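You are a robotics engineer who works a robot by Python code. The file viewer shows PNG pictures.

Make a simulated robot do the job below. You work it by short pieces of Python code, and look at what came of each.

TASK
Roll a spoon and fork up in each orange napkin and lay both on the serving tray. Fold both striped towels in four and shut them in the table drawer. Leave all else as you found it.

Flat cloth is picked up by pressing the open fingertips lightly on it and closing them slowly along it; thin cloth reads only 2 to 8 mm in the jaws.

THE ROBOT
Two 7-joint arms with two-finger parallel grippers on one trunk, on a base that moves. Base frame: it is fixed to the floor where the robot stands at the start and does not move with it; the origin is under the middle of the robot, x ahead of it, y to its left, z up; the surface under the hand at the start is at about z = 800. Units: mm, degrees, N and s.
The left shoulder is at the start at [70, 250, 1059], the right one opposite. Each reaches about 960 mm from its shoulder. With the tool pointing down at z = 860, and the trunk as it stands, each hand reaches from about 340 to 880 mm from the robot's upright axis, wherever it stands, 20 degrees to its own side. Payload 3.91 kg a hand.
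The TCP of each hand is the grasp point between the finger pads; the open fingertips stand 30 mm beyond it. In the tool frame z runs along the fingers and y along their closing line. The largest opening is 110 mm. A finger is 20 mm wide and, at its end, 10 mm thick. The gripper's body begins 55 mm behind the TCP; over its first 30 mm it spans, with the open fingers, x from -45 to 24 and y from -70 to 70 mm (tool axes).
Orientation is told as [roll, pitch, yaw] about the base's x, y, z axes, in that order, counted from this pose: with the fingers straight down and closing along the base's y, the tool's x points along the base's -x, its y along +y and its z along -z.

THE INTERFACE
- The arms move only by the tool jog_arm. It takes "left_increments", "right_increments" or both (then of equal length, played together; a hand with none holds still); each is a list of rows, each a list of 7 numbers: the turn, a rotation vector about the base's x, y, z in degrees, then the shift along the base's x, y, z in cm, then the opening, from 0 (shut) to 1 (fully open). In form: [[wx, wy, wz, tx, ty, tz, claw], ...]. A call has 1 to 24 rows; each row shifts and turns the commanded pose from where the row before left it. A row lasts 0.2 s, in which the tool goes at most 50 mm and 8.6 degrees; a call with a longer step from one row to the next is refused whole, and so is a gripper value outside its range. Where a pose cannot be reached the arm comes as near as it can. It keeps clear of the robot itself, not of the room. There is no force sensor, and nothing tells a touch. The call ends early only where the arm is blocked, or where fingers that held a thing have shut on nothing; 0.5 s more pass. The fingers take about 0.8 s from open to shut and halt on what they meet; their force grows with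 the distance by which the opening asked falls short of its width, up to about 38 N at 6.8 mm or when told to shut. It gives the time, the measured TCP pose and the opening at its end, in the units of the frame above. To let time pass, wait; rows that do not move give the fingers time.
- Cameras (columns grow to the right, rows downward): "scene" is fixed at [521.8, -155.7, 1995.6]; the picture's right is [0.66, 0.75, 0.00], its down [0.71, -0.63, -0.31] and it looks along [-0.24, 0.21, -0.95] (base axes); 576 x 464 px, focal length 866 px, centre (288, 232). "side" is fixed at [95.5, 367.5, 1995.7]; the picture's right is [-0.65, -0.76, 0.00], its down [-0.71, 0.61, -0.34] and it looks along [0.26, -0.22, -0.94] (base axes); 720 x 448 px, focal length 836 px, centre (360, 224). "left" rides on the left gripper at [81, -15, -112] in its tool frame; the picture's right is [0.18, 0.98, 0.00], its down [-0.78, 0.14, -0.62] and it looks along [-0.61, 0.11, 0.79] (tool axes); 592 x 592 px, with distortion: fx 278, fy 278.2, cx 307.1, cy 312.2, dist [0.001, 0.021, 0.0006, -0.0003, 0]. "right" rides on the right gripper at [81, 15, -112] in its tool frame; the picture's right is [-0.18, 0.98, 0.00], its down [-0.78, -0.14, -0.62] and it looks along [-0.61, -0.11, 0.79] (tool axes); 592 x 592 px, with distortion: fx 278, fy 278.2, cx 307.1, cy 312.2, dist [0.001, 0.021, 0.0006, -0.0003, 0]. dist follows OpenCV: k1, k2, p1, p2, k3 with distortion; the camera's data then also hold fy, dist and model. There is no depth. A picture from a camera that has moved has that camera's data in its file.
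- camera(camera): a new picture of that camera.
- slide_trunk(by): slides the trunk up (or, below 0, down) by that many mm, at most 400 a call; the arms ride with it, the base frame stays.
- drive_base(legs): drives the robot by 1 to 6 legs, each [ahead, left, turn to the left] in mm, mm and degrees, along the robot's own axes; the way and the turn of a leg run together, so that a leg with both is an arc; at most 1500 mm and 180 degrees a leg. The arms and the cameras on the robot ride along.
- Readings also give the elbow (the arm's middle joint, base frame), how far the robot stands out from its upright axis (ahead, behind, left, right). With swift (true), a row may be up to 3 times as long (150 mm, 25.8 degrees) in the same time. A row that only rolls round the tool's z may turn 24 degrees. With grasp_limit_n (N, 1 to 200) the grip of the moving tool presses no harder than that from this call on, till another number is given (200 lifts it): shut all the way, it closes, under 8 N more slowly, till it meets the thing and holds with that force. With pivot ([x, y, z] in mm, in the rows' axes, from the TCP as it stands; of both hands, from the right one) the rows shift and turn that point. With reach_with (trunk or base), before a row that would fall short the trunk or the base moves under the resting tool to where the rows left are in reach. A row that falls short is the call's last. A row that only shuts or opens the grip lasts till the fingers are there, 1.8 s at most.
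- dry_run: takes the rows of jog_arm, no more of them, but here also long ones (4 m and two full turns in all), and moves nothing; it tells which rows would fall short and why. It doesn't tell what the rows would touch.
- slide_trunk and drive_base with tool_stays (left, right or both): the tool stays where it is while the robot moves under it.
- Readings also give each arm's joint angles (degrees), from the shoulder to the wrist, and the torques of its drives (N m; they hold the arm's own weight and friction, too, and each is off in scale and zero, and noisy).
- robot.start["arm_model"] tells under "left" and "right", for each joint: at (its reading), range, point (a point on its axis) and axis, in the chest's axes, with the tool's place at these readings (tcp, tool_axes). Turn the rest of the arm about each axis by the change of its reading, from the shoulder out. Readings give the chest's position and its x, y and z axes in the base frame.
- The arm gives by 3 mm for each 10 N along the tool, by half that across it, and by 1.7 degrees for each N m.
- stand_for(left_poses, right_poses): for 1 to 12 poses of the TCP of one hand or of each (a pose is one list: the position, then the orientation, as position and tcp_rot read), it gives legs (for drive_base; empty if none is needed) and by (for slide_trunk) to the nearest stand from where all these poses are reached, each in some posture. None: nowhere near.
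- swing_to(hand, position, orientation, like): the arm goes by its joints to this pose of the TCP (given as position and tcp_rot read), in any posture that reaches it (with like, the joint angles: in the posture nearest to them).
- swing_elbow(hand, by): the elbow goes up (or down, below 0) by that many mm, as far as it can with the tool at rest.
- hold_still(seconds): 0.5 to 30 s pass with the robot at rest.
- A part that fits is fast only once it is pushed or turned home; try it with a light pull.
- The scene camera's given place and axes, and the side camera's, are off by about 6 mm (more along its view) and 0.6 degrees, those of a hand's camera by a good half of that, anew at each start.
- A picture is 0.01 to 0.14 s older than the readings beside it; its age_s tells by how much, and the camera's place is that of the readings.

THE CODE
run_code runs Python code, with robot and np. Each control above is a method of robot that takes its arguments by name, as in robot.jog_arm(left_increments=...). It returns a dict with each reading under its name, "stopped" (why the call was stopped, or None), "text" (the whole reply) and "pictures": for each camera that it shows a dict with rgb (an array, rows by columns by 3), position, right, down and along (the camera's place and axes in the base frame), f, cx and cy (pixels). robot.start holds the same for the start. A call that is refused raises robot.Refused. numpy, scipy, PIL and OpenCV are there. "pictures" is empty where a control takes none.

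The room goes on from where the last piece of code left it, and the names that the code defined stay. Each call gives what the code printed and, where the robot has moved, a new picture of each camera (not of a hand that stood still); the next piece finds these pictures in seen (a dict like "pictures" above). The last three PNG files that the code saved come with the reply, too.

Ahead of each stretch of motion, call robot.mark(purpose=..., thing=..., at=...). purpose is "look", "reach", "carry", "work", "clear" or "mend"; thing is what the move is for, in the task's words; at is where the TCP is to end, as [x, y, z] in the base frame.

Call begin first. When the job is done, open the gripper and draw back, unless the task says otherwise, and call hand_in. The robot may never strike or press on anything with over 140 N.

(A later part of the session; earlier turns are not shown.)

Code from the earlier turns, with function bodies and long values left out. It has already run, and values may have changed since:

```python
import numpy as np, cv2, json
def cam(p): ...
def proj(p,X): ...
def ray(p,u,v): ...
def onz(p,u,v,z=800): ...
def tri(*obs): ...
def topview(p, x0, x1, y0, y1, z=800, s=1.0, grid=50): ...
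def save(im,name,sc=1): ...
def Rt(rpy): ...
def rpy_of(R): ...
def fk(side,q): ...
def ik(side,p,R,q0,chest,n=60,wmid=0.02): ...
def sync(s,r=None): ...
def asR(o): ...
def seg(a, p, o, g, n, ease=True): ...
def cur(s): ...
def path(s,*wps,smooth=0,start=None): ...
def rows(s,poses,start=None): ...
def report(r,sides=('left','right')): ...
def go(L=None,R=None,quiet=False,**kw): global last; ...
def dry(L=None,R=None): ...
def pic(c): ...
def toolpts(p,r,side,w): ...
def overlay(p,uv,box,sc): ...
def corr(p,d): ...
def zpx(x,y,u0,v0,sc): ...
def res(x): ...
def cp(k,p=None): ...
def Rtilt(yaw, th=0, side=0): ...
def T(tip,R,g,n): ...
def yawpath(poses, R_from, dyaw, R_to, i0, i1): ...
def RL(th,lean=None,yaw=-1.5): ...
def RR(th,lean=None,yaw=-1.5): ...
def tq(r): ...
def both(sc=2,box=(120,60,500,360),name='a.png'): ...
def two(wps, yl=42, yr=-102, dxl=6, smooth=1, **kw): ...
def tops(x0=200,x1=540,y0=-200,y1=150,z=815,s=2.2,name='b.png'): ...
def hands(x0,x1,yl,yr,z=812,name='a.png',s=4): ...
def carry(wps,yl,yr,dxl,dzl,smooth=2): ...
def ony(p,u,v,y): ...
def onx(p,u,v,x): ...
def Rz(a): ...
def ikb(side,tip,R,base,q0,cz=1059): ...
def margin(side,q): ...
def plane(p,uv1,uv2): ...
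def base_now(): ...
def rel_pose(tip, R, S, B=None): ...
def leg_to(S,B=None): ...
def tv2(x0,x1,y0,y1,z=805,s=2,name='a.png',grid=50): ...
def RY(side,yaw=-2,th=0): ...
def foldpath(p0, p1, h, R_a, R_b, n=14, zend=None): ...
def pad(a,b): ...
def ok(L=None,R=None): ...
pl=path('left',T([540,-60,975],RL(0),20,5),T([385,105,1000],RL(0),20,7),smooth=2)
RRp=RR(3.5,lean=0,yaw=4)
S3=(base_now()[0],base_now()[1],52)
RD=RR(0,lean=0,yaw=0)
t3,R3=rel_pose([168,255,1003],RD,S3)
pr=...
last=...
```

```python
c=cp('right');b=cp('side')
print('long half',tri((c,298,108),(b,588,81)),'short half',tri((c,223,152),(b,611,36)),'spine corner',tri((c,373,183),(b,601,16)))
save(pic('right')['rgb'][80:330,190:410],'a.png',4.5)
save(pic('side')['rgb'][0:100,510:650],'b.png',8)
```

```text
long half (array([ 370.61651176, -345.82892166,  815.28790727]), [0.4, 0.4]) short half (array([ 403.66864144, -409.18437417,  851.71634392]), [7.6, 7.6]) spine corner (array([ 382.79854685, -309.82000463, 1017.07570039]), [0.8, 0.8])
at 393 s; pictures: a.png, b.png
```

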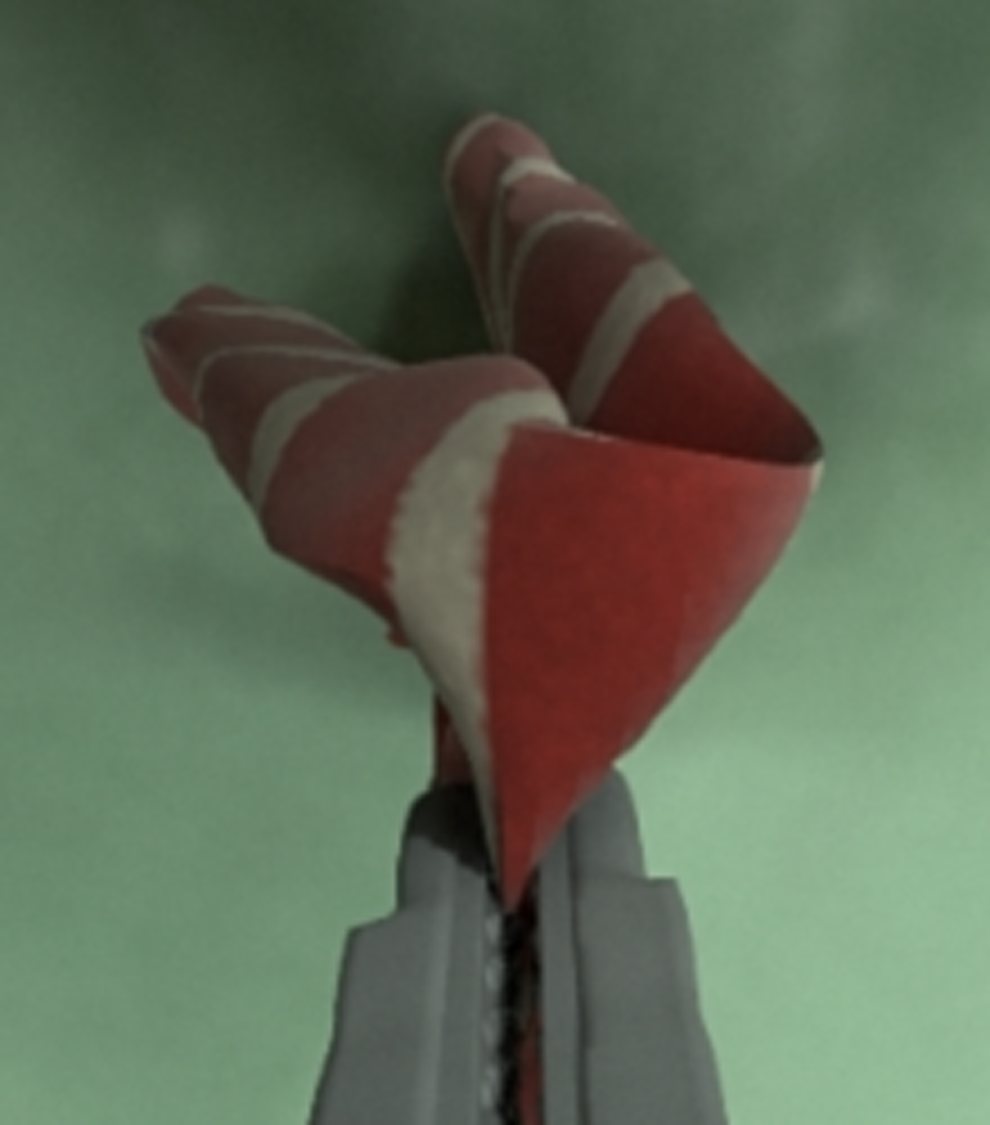

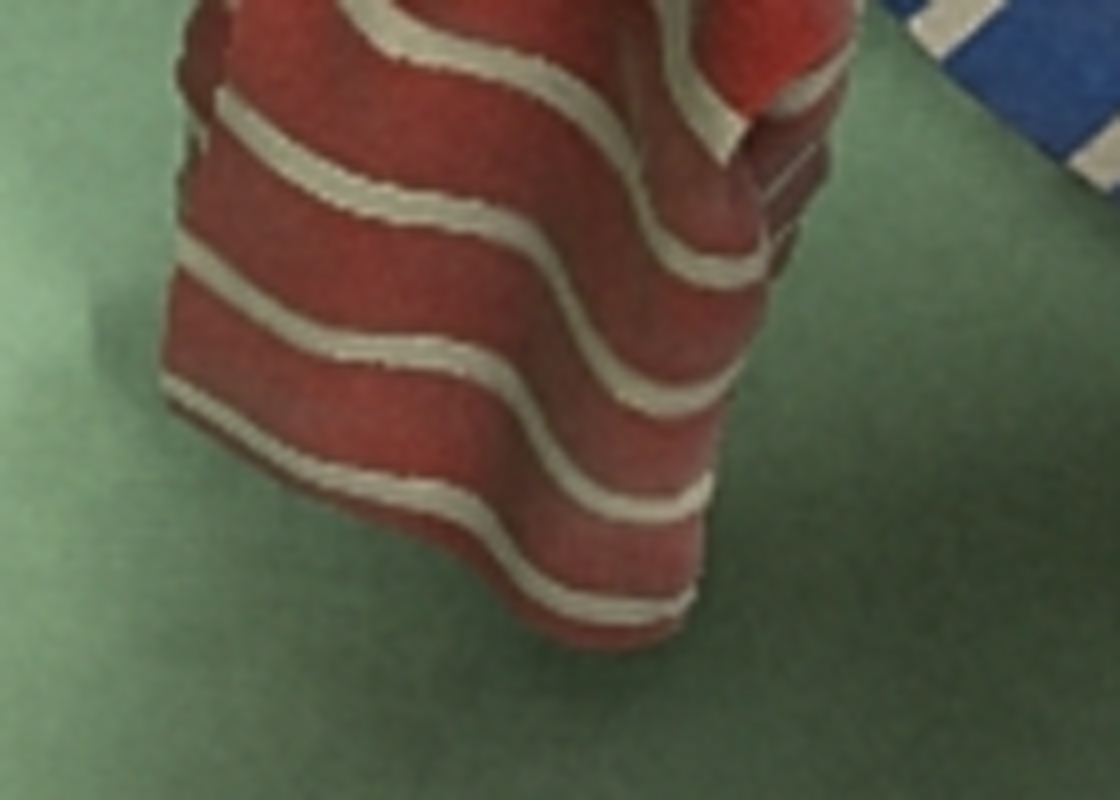

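```python
go(R=path('right',T(t3+[0,0,25],R3,0,2)),quiet=True)
r=robot.drive_base(legs=[leg_to(S3)]);last=r;sync('left');sync('right');report(r)
save(pic('scene')['rgb'][0:330,60:480],'b.png',3)
save(pic('right')['rgb'][0:400,100:500],'a.png',2.5)
```

```text
t 397.9 stopped None base [-110.4, -223.5, 52.4] chest z 1058.6
  left [-266.8  345.9 1030.3] [ -0.3  -2.1 -19.9] w 18.3 err [0. 0. 0.] q [ 101.   93.  -71.  124.  108. -113.  -38.]
  right [ 162.7  254.  1057.8] [ 0.2  0.1 90.7] w 3.9 err [0. 0. 0.] q [112.   7. -89.  83. 111. -96.  39.]
at 399 s; pictures: scene, right, left, side, b.png, a.png
```

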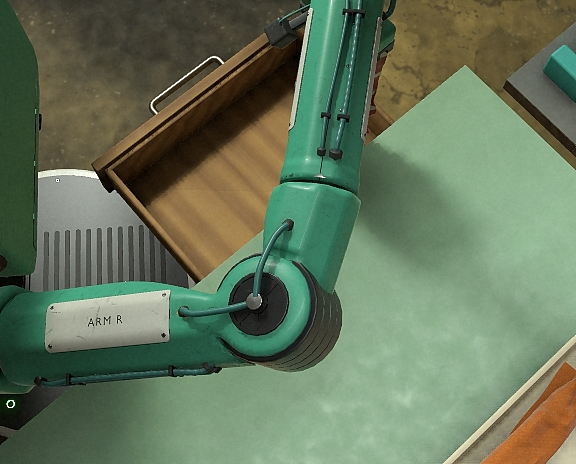

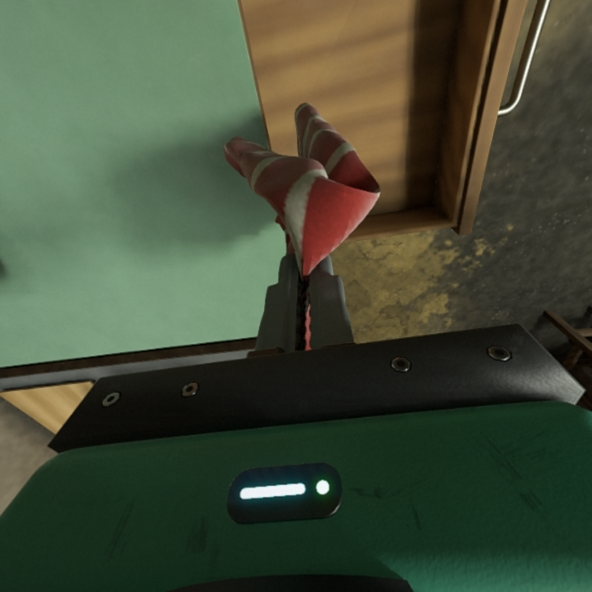

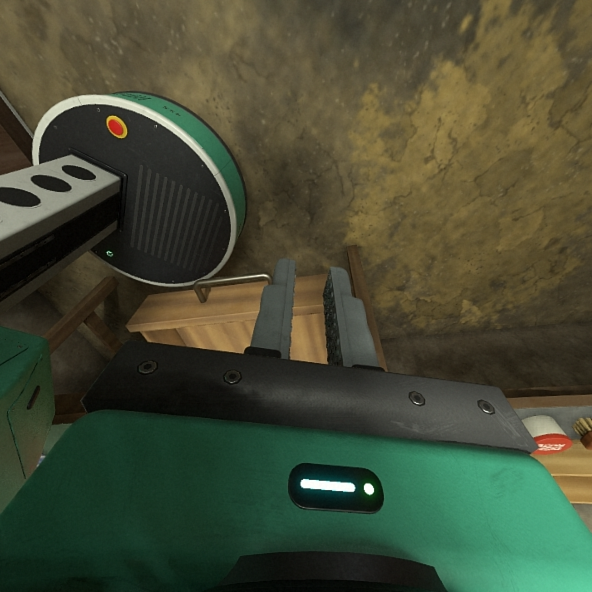

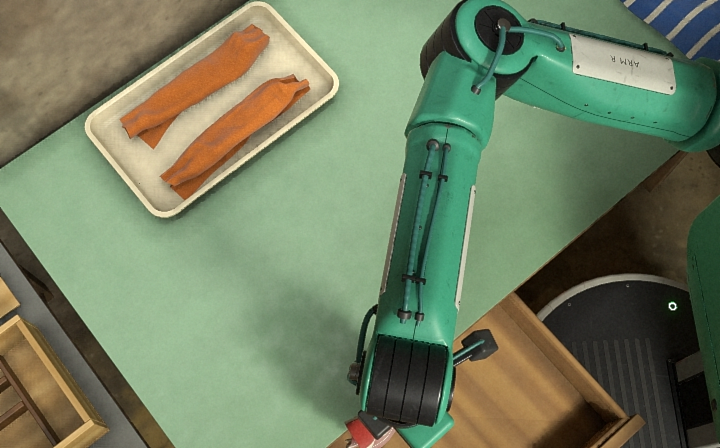

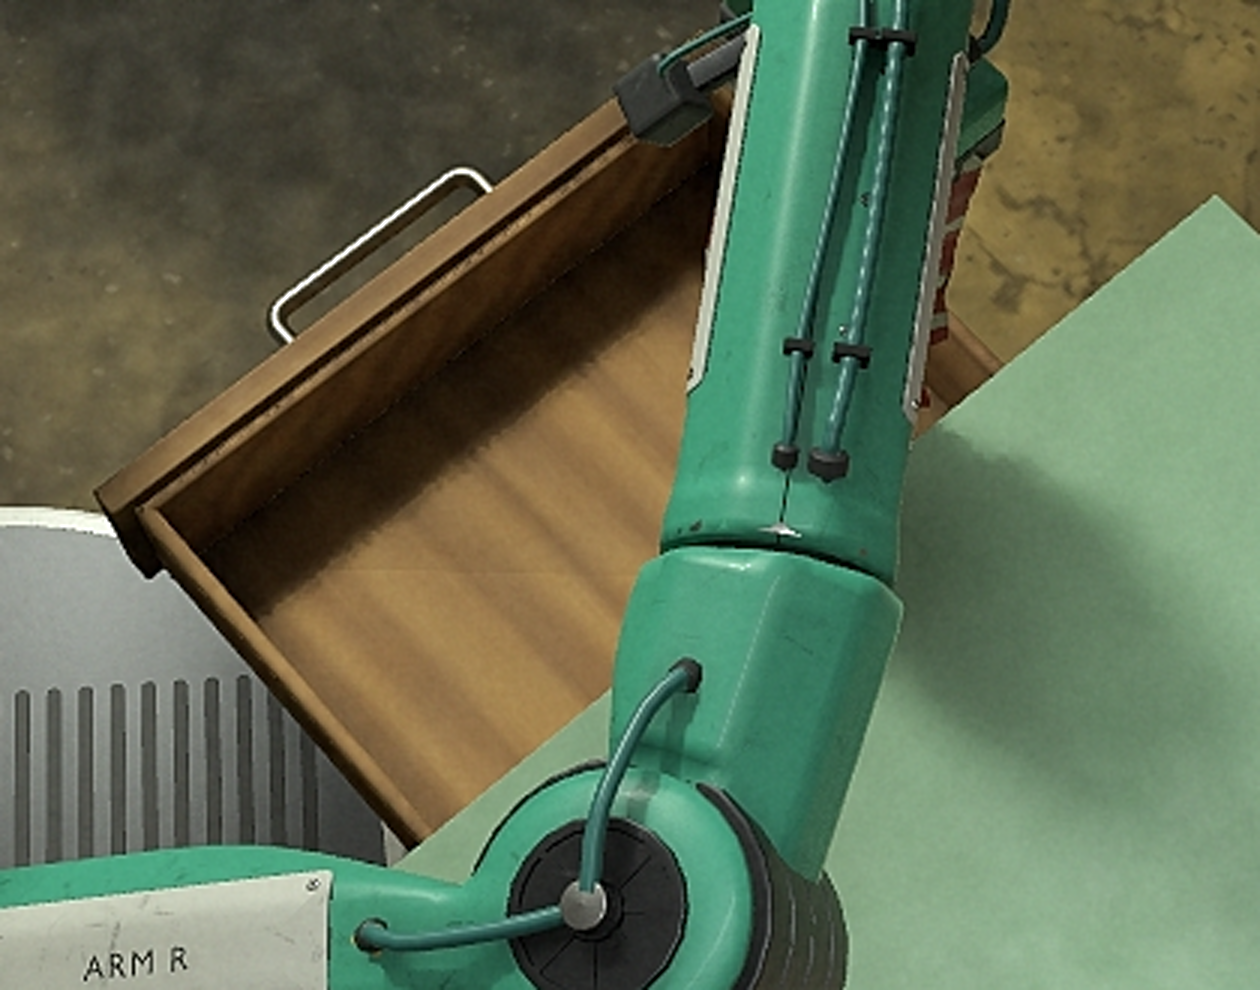

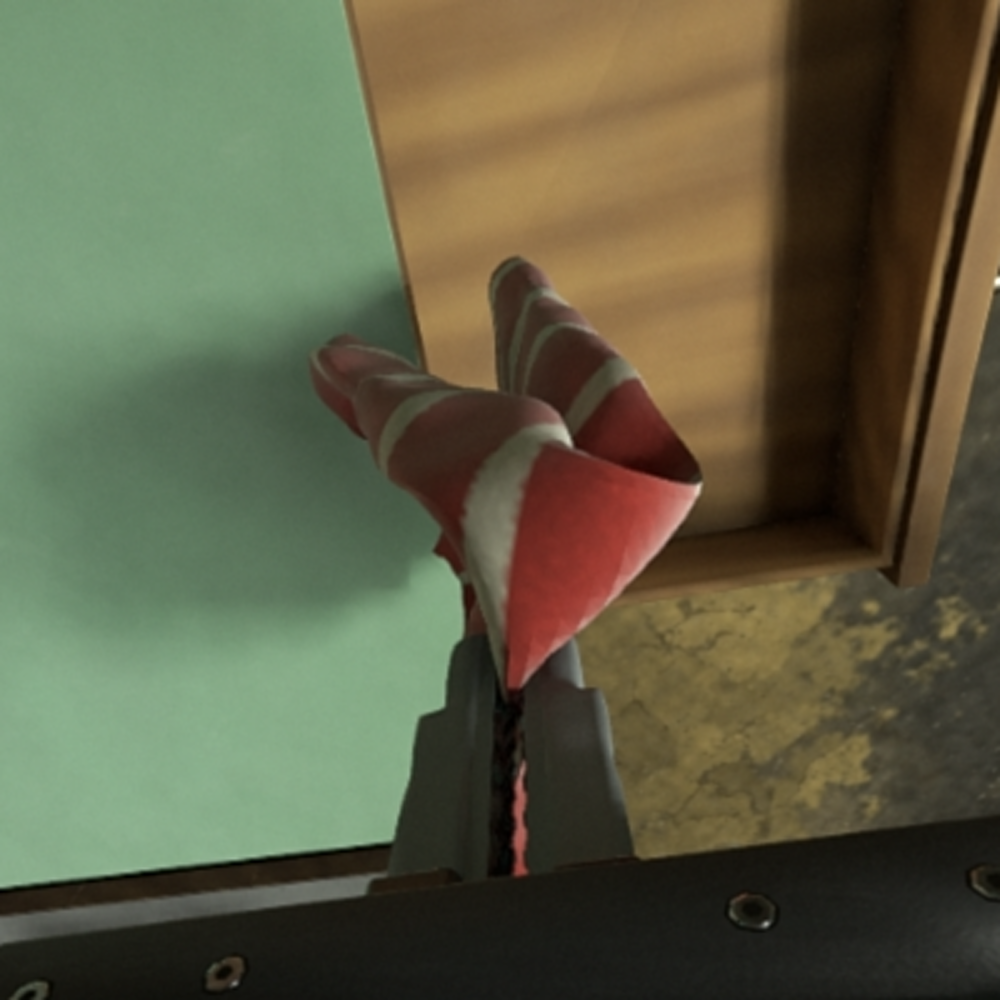

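```python
c=cp('right')
for z in (760,765): print('rim corner',onz(c,452,224,z).round(1))
X=onz(c,452,224,762)
print('floor corner',onx(c,434,206,X[0]).round(1),ony(c,434,206,X[1]).round(1))
print('front floor line',onx(c,100+888/2.5,100/2.5,X[0]).round(1),'table edge',onz(c,100+345/2.5,0,803).round(1),'underside',onx(c,100+357/2.5,0,onz(c,100+345/2.5,0,803)[0]).round(1))
print('panel top',onz(c,100+930/2.5,583/2.5,773).round(1))
```

```text
rim corner [-41.  366.5 760. ]
rim corner [-38.6 364.2 765. ]
floor corner [-40.  362.4 688.5] [-43.4 365.6 680.3]
front floor line [-40.  164.6 685.7] table edge [197.1 111.9 803. ] underside [197.1 106.  767.3]
panel top [-66.  379.9 773. ]
at 402 s; pictures: none, as the robot has not moved
```

```python
robot.mark(purpose='carry',thing='folded red towel',at=[30,264,735])
pr=path('right',T([125,262,990],RD,0,2),T([125,264,932],RD,0,2),T([176,264,902],RD,0,3),T([180,264,876],RD,0,2),T([162,264,842],RD,0,2),T([98,264,772],RD,0,4),T([34,264,712],RD,0,4),smooth=1)
if ok(R=pr):
    go(R=pr)
    save(np.hstack([topview(cp('right'),-60,260,150,380,z=695,s=3,grid=20),topview(cp('side'),-60,260,150,380,z=695,s=3,grid=20)]),'b.png')
    save(pic('right')['rgb'][0:400,0:480],'a.png',2.5)
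```

```text
every row is in reach
t 407.0 stopped None base [-110.4, -223.4, 52.4] chest z 1058.3
  right [ 34.7 264.1 740.8] [-0.1  0.  89.9] w 3.9 err [ 0.7  0.1 -1.2] q [  88.   -8. -107.   83.   90.  -73.   54.]
at 407 s; pictures: scene, right, side, b.png, a.png
```

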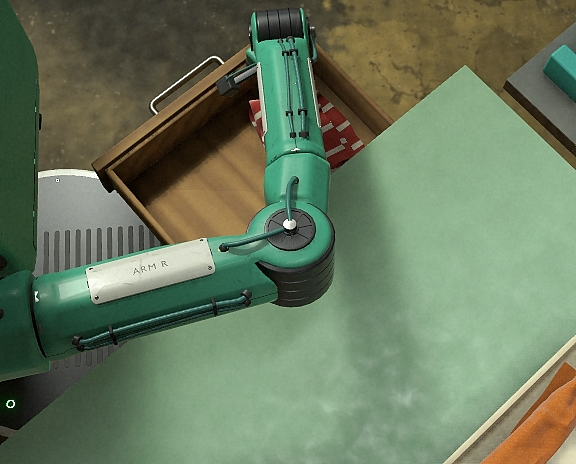

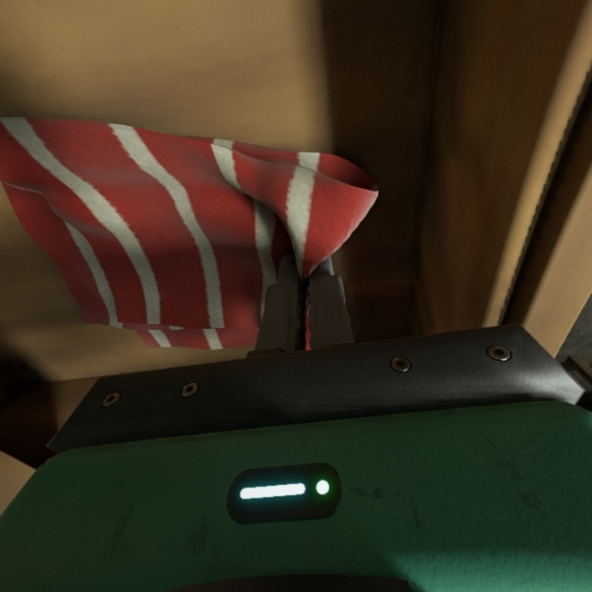

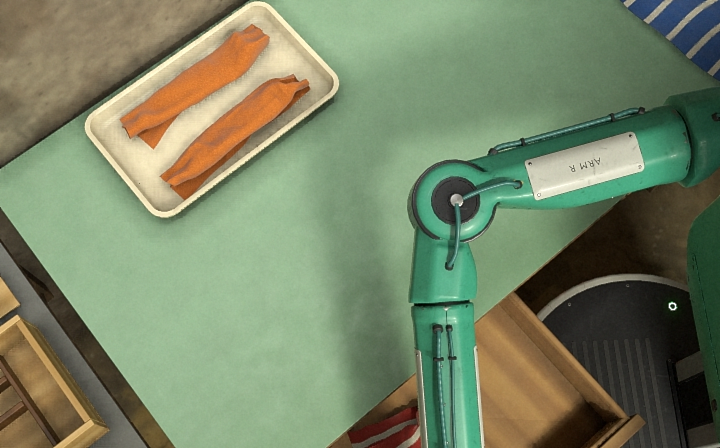

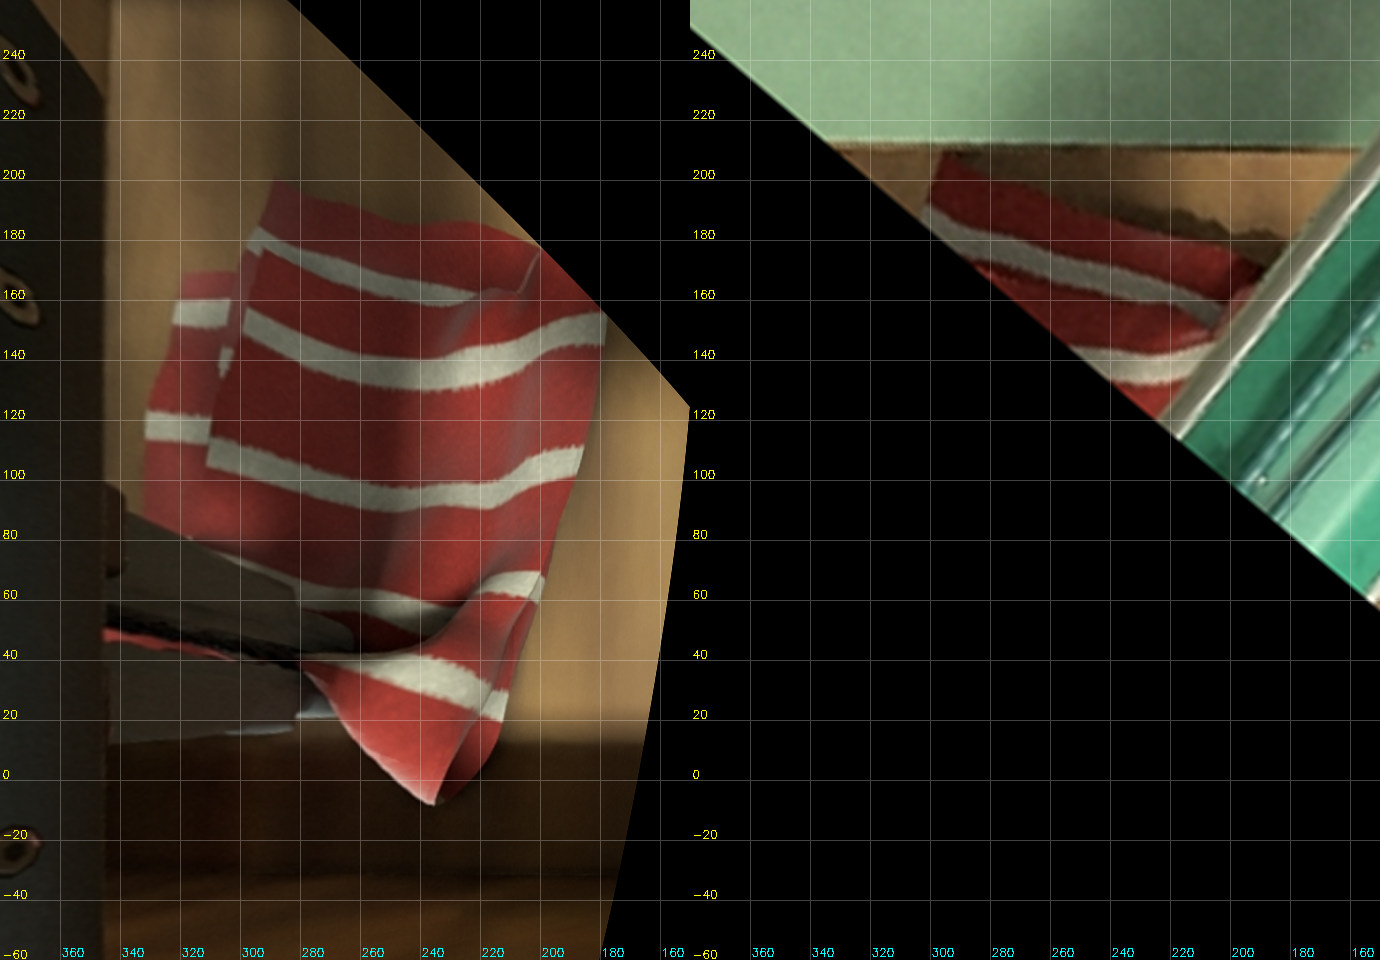

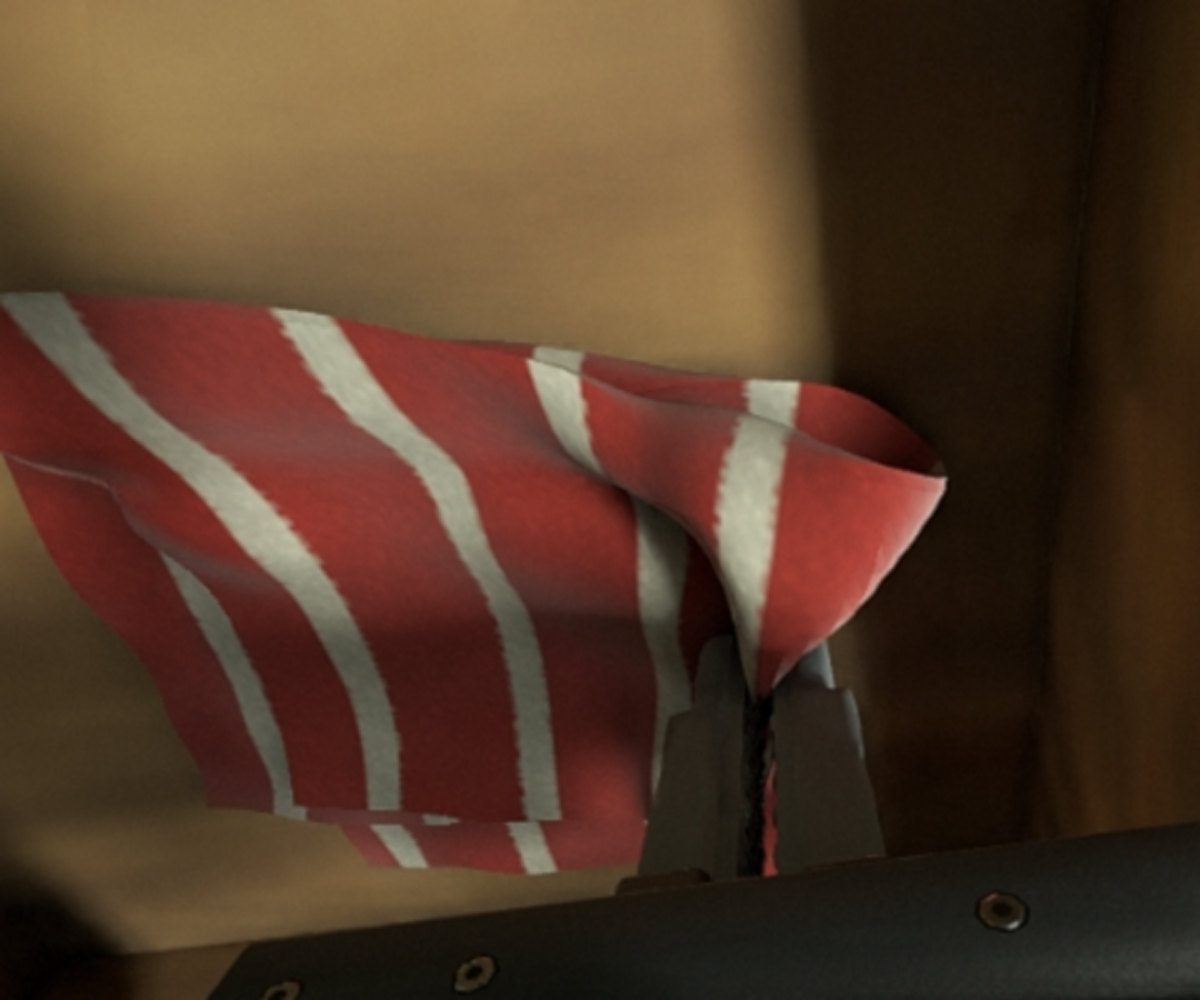

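```python
go(R=path('right',T([30,264,702],RD,0,2),T([14,264,701],RD,36,4)),quiet=True)
robot.mark(purpose='clear',thing='folded red towel',at=[60,230,880])
go(R=path('right',T([16,264,770],RD,36,3),T([75,262,850],RD,36,4),smooth=1))
save(np.hstack([topview(cp('right'),-60,260,150,380,z=697,s=3,grid=20),topview(cp('scene'),-60,260,150,380,z=697,s=3,grid=20)]),'b.png')
save(pic('right')['rgb'][0:400,80:520],'a.png',2.7)
```

```text
t 411.2 stopped None base [-110.4, -223.4, 52.4] chest z 1058.4
  right [ 75.4 261.3 880.3] [ 0.2 -0.2 90. ] w 35.7 err [ 0.4 -0.7  0.3] q [ 99.  -2. -98.  88.  99. -82.  51.]
at 411 s; pictures: scene, right, side, b.png, a.png
```

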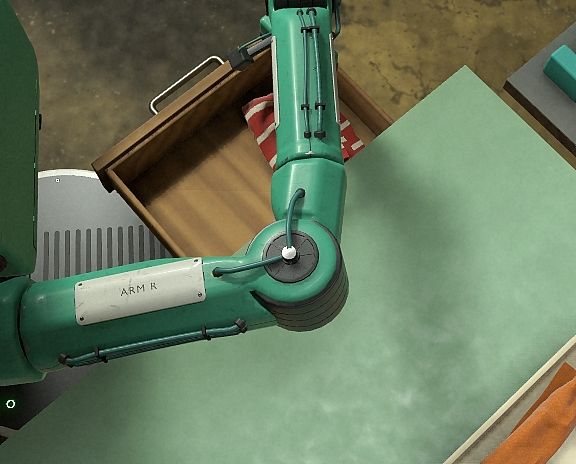

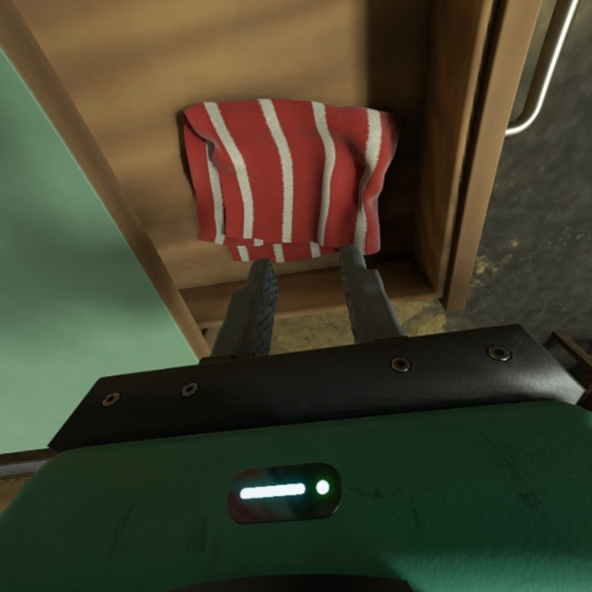

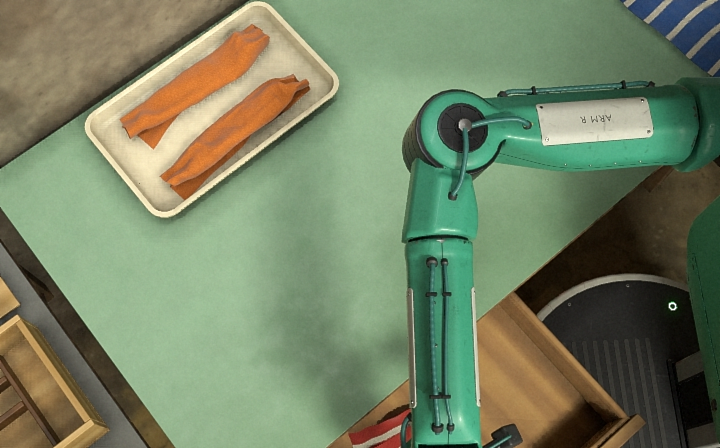

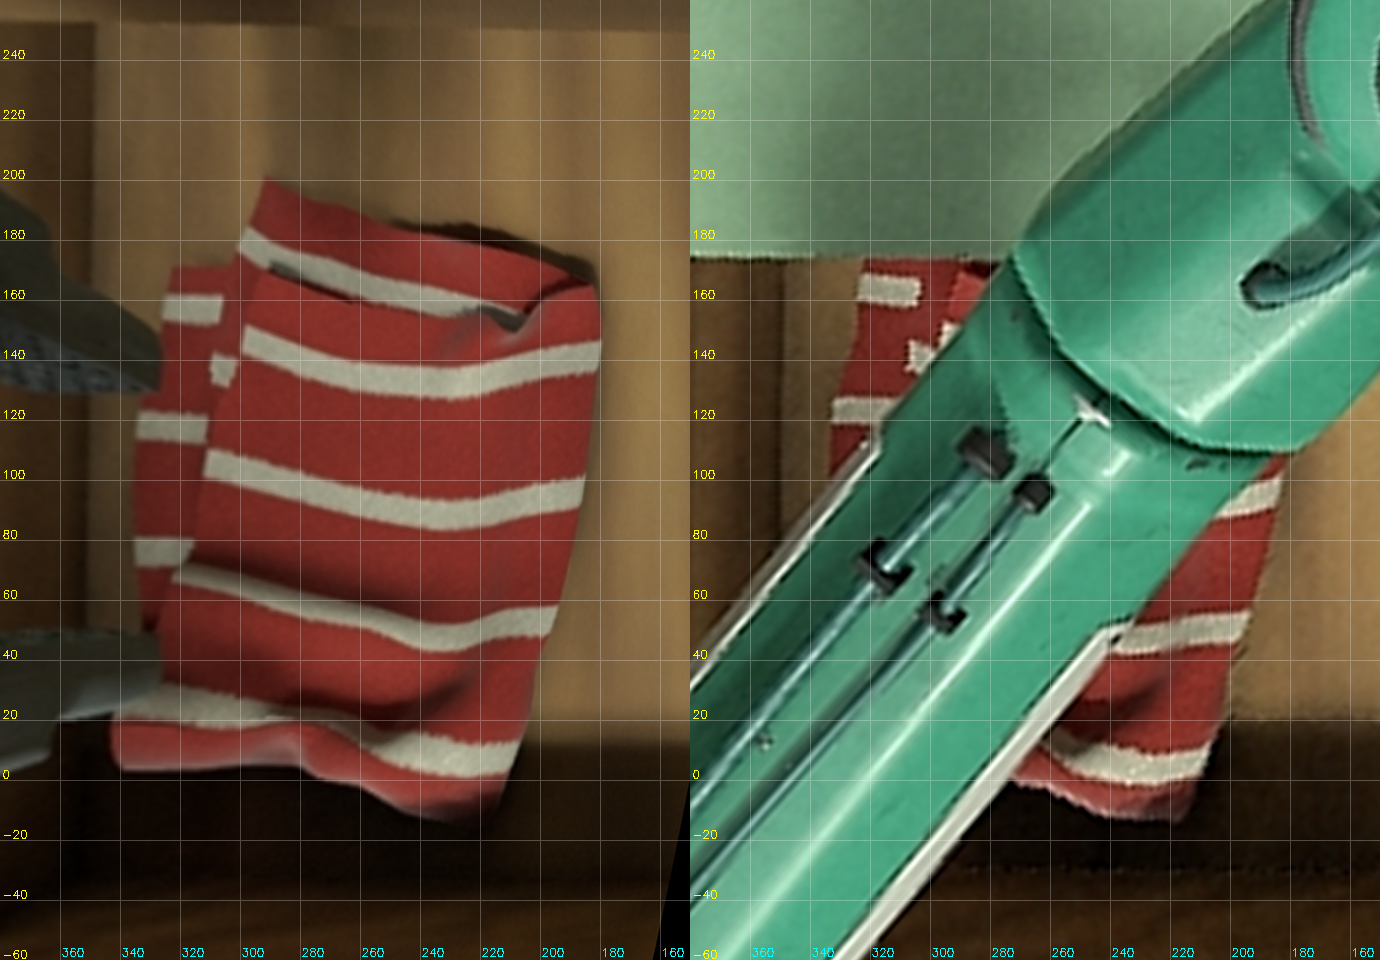

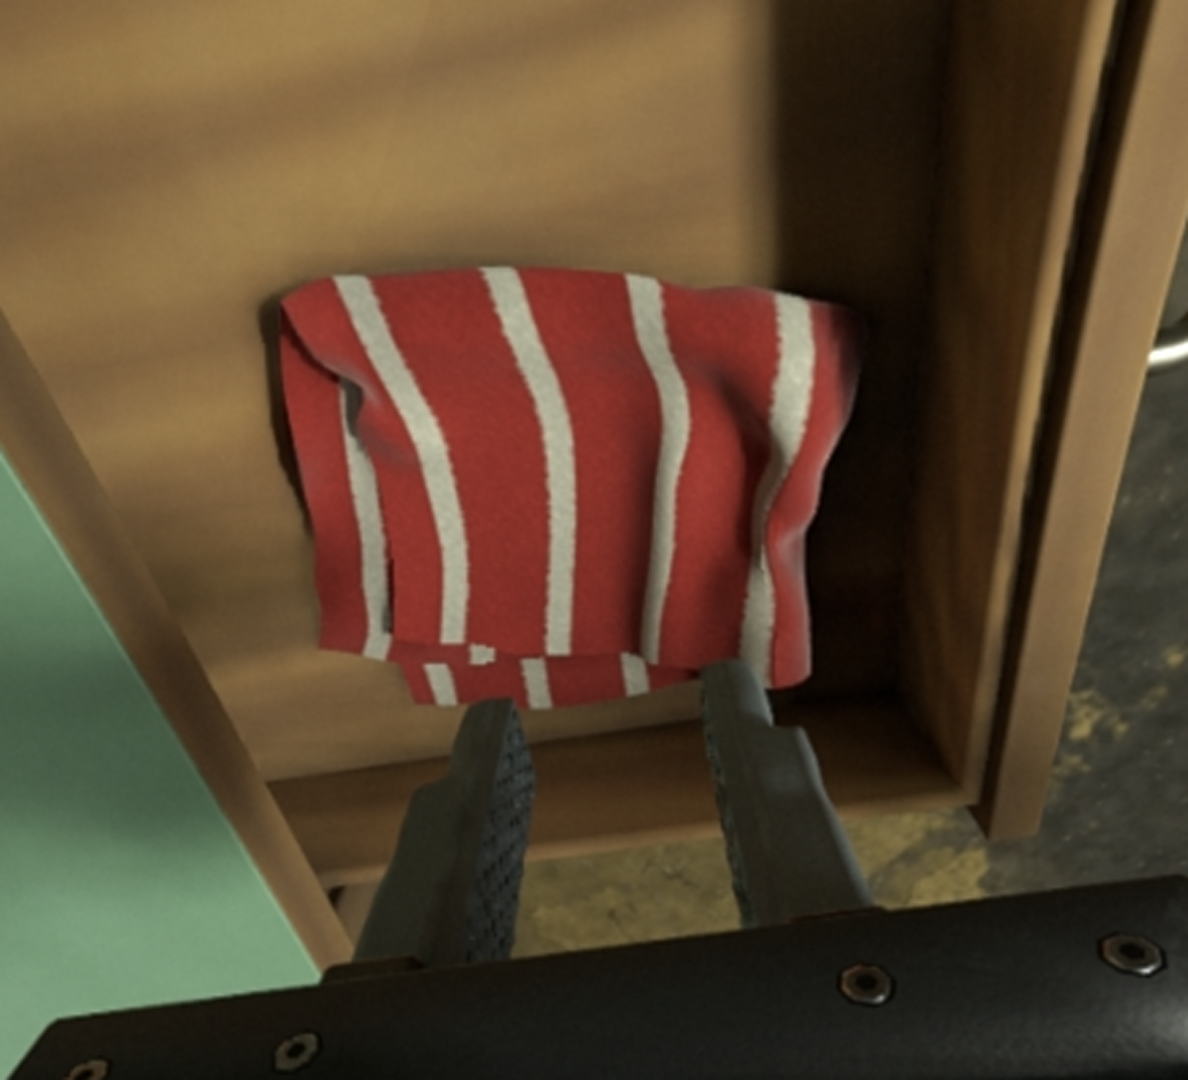

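```python
S1=(base_now()[0],base_now()[1],-19.5)
robot.mark(purpose='reach',thing='blue striped towel',at=[268,-522,940])
tl,Rl=rel_pose([600,-522,905],RY(0,yaw=0),S1);tr,Rr_=rel_pose([268,-520,905],RY(0,yaw=0),S1)
pr=path('right',T([120,200,905],RR(0,lean=0,yaw=-5),36,3),T(tr,Rr_,36,8),smooth=2)
pl=path('left',T(tl,Rl,36,18))
if ok(pl,pr):
    go(L=pl,R=pr)
    r=robot.drive_base(legs=[leg_to(S1)]);last=r;sync('left');sync('right');report(r)
    save(np.hstack([topview(cp('left'),480,680,-640,-440,z=805,s=4,grid=20),topview(cp('right'),180,380,-640,-440,z=805,s=4,grid=20)]),'a.png')
```

```text
every row is in reach
t 415.9 stopped None base [-110.4, -223.5, 52.4] chest z 1058.2
  left [394.8 358.4 935.3] [ 0.2 -0.1 71.9] w 34.2 err [ 0.7 -0.7  0.3] q [ 95. -10. -87.  27.  90. -95.  56.]
  right [290.6  43.1 934.8] [ 0.1 -0.2 71.8] w 35.7 err [ 1.5 -1.  -0.2] q [107.  44. -97. 124. 102. -87.  60.]
t 419.3 stopped None base [-106.5, -227.4, -20.0] chest z 1058.2
  left [ 600.9 -528.8  935.5] [ 0.3 -0.1 -0.5] w 34.2 err [0. 0. 0.] q [ 95. -10. -87.  27.  90. -95.  56.]
  right [ 268.7 -524.8  934.8] [ 0.1 -0.2 -0.6] w 35.7 err [0. 0. 0.] q [107.  44. -97. 124. 102. -87.  60.]
at 419 s; pictures: scene, right, left, side, a.png
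```

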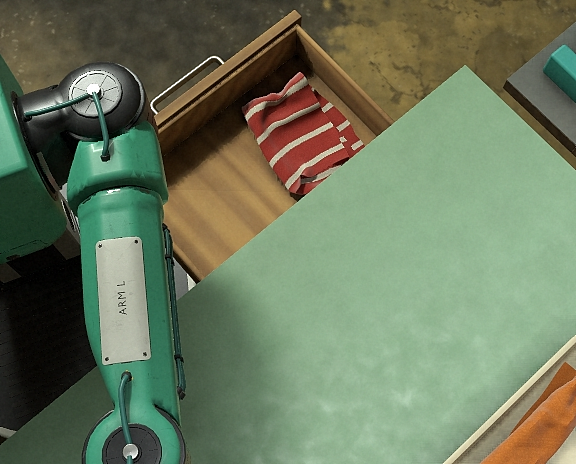

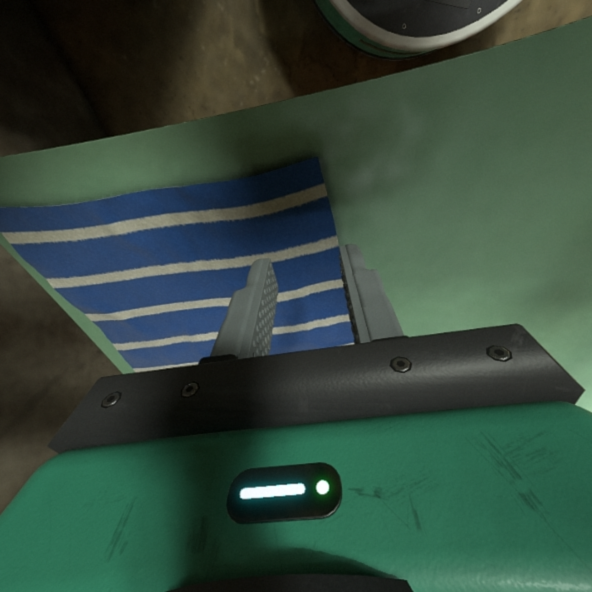

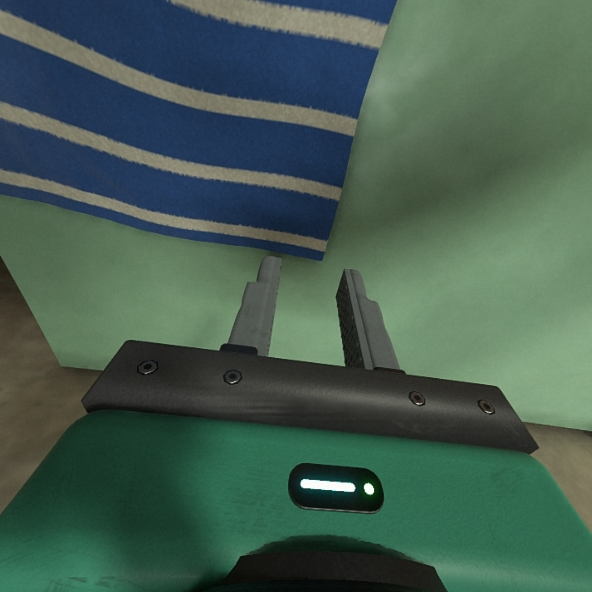

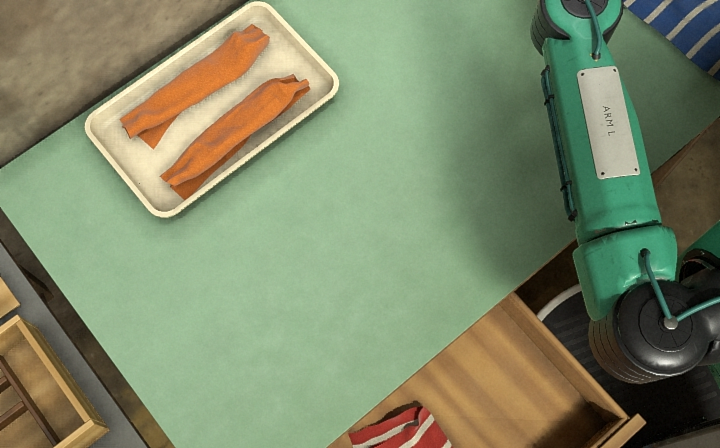

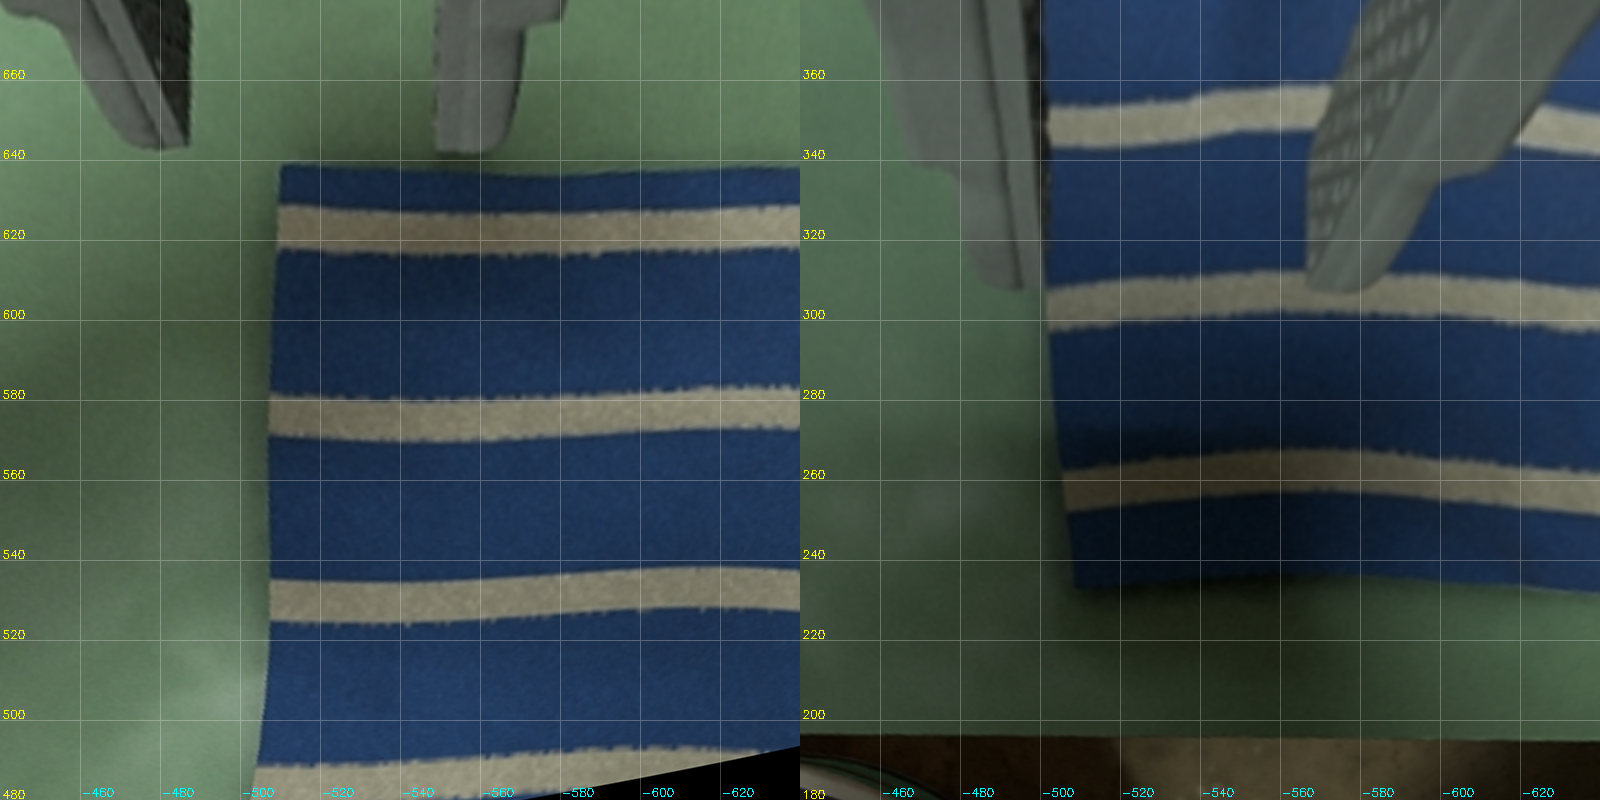

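```python
print(cur('left'));print(cur('right'))
```

```text
(array([ 600.9, -528.8,  935.5]), array([[-0.9999604 ,  0.00871728,  0.00179093],
       [ 0.00872652,  0.9999483 ,  0.00522053],
       [-0.00174533,  0.00523596, -0.99998477]]), 0.32727272727272727)
(array([ 268.7, -524.8,  934.8]), array([[-0.99993908,  0.01046568,  0.00350873],
       [ 0.01047172,  0.99994371,  0.00170868],
       [-0.00349065,  0.00174532, -0.99999238]]), 0.32727272727272727)
at 419 s; pictures: none, as the robot has not moved
```

```python
tv2(180,700,-850,-400,z=805,s=1.6,name='a.png')
save(np.hstack([pic('left')['rgb'],pic('right')['rgb']]),'b.png')
save(np.hstack([topview(cp('scene'),150,860,-850,350,z=805,s=0.7),topview(cp('side'),150,860,-850,350,z=805,s=0.7)]),'c.png')
```

```text
at 419 s; pictures: a.png, b.png, c.png
```

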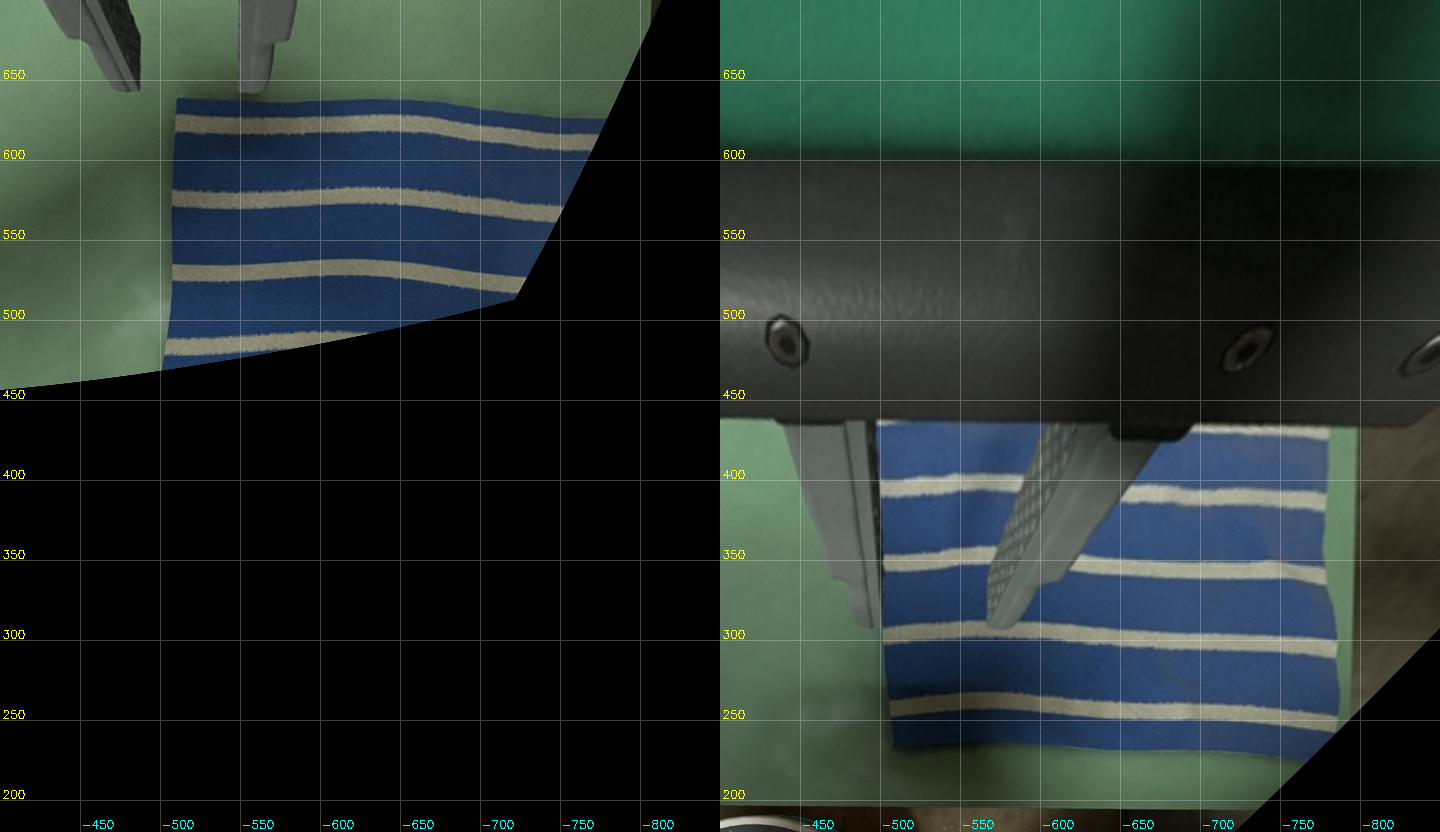

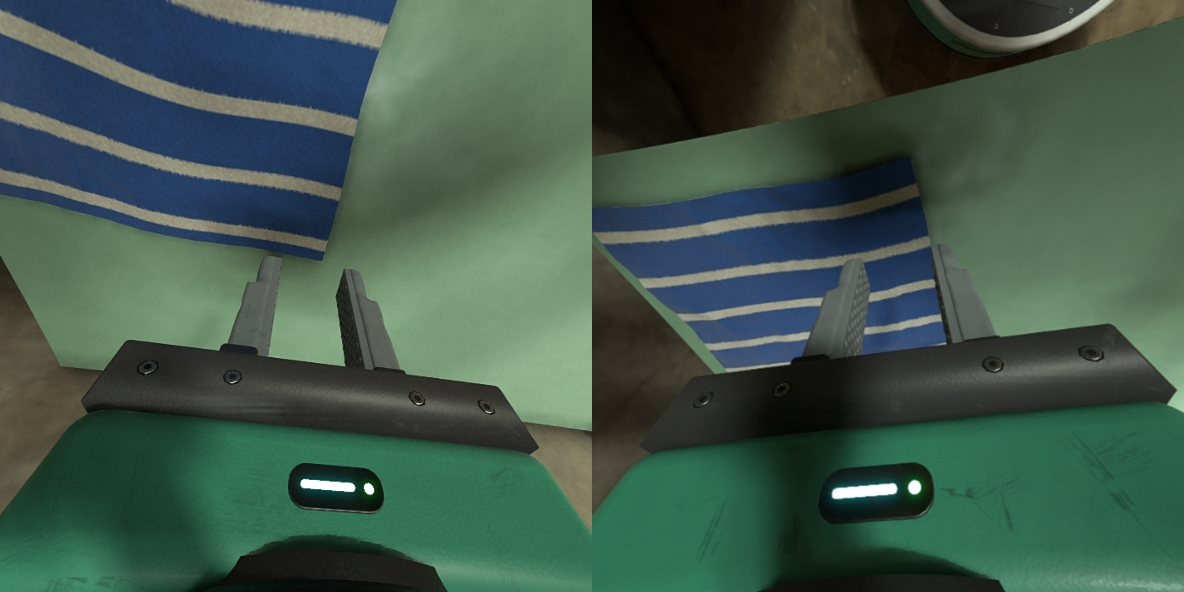

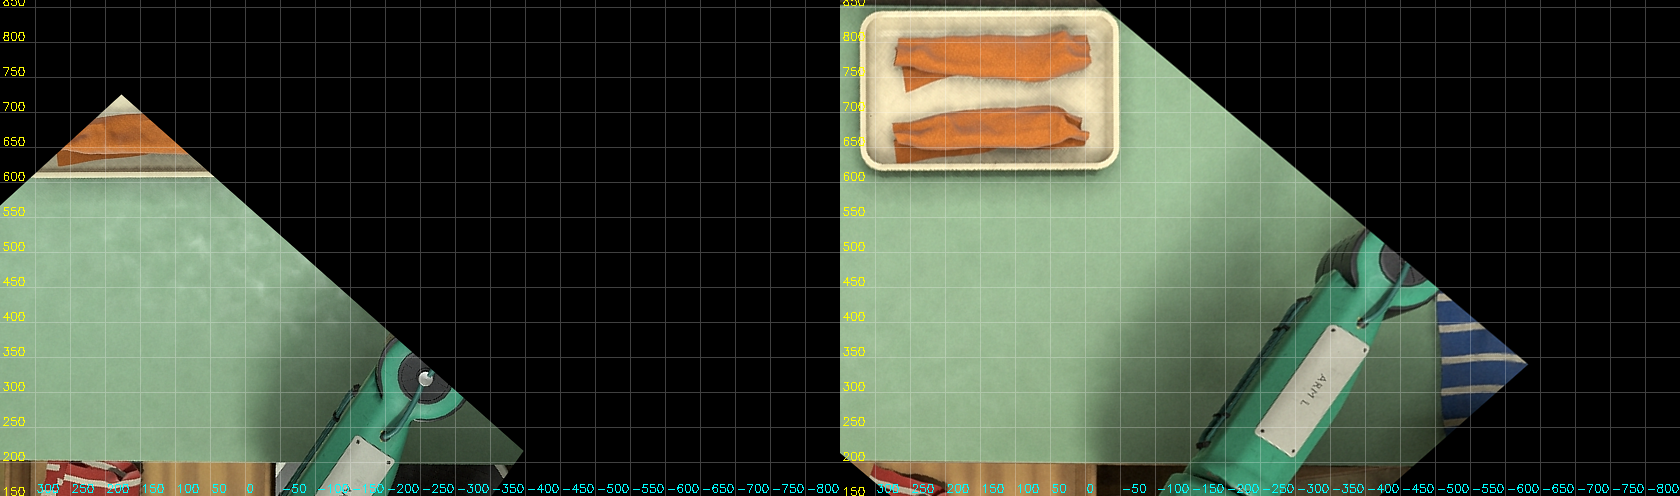

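```python
Rp=RY(-1.2,yaw=0)
def mk(s,x,y0,zp):
    P=path(s,T((x,y0,830),Rp,36,3),T((x,y0,806),Rp,36,2),T((x,y0,zp),Rp,36,2))
    return P
L=mk('left',604,-523,799.5);Rr=mk('right',267,-519.5,799.2)
print(ok(L,Rr))
for s,x,P in (('left',604,L),('right',267,Rr)):
    Q=path(s,T((x,-530,860),Rp,0,2),T((x,-450,908),Rp,0,2),T((x,-205,908),RY(0,yaw=0),0,6),T((x,-260,908),RY(0,yaw=0),0,2),T((x,-367,815),RY(32,yaw=0),0,5),start=P[-1])
    print(s,dry(**{('L' if s=='left' else 'R'):Q})['text'][:500])
```

```text
every row is in reach
True
every row is in reach
left every row is in reach
right hand would fall short: row 9, 10, 11, 12 (row 9: the arm would meet the other arm; short by 31.0 mm and 0.0 degrees; another posture of the arm reaches the last pose; with reach_with the robot looks for a place from which the rows are in reach)
right right hand would fall short: row 9, 10, 11, 12 (row 9: the arm would meet the other arm; short by 31.0 mm and 0.0 degrees; another posture of the arm reaches the last pose; with reach_with the robot looks for a place from which the rows are in reach)
at 419 s; pictures: scene, side
```

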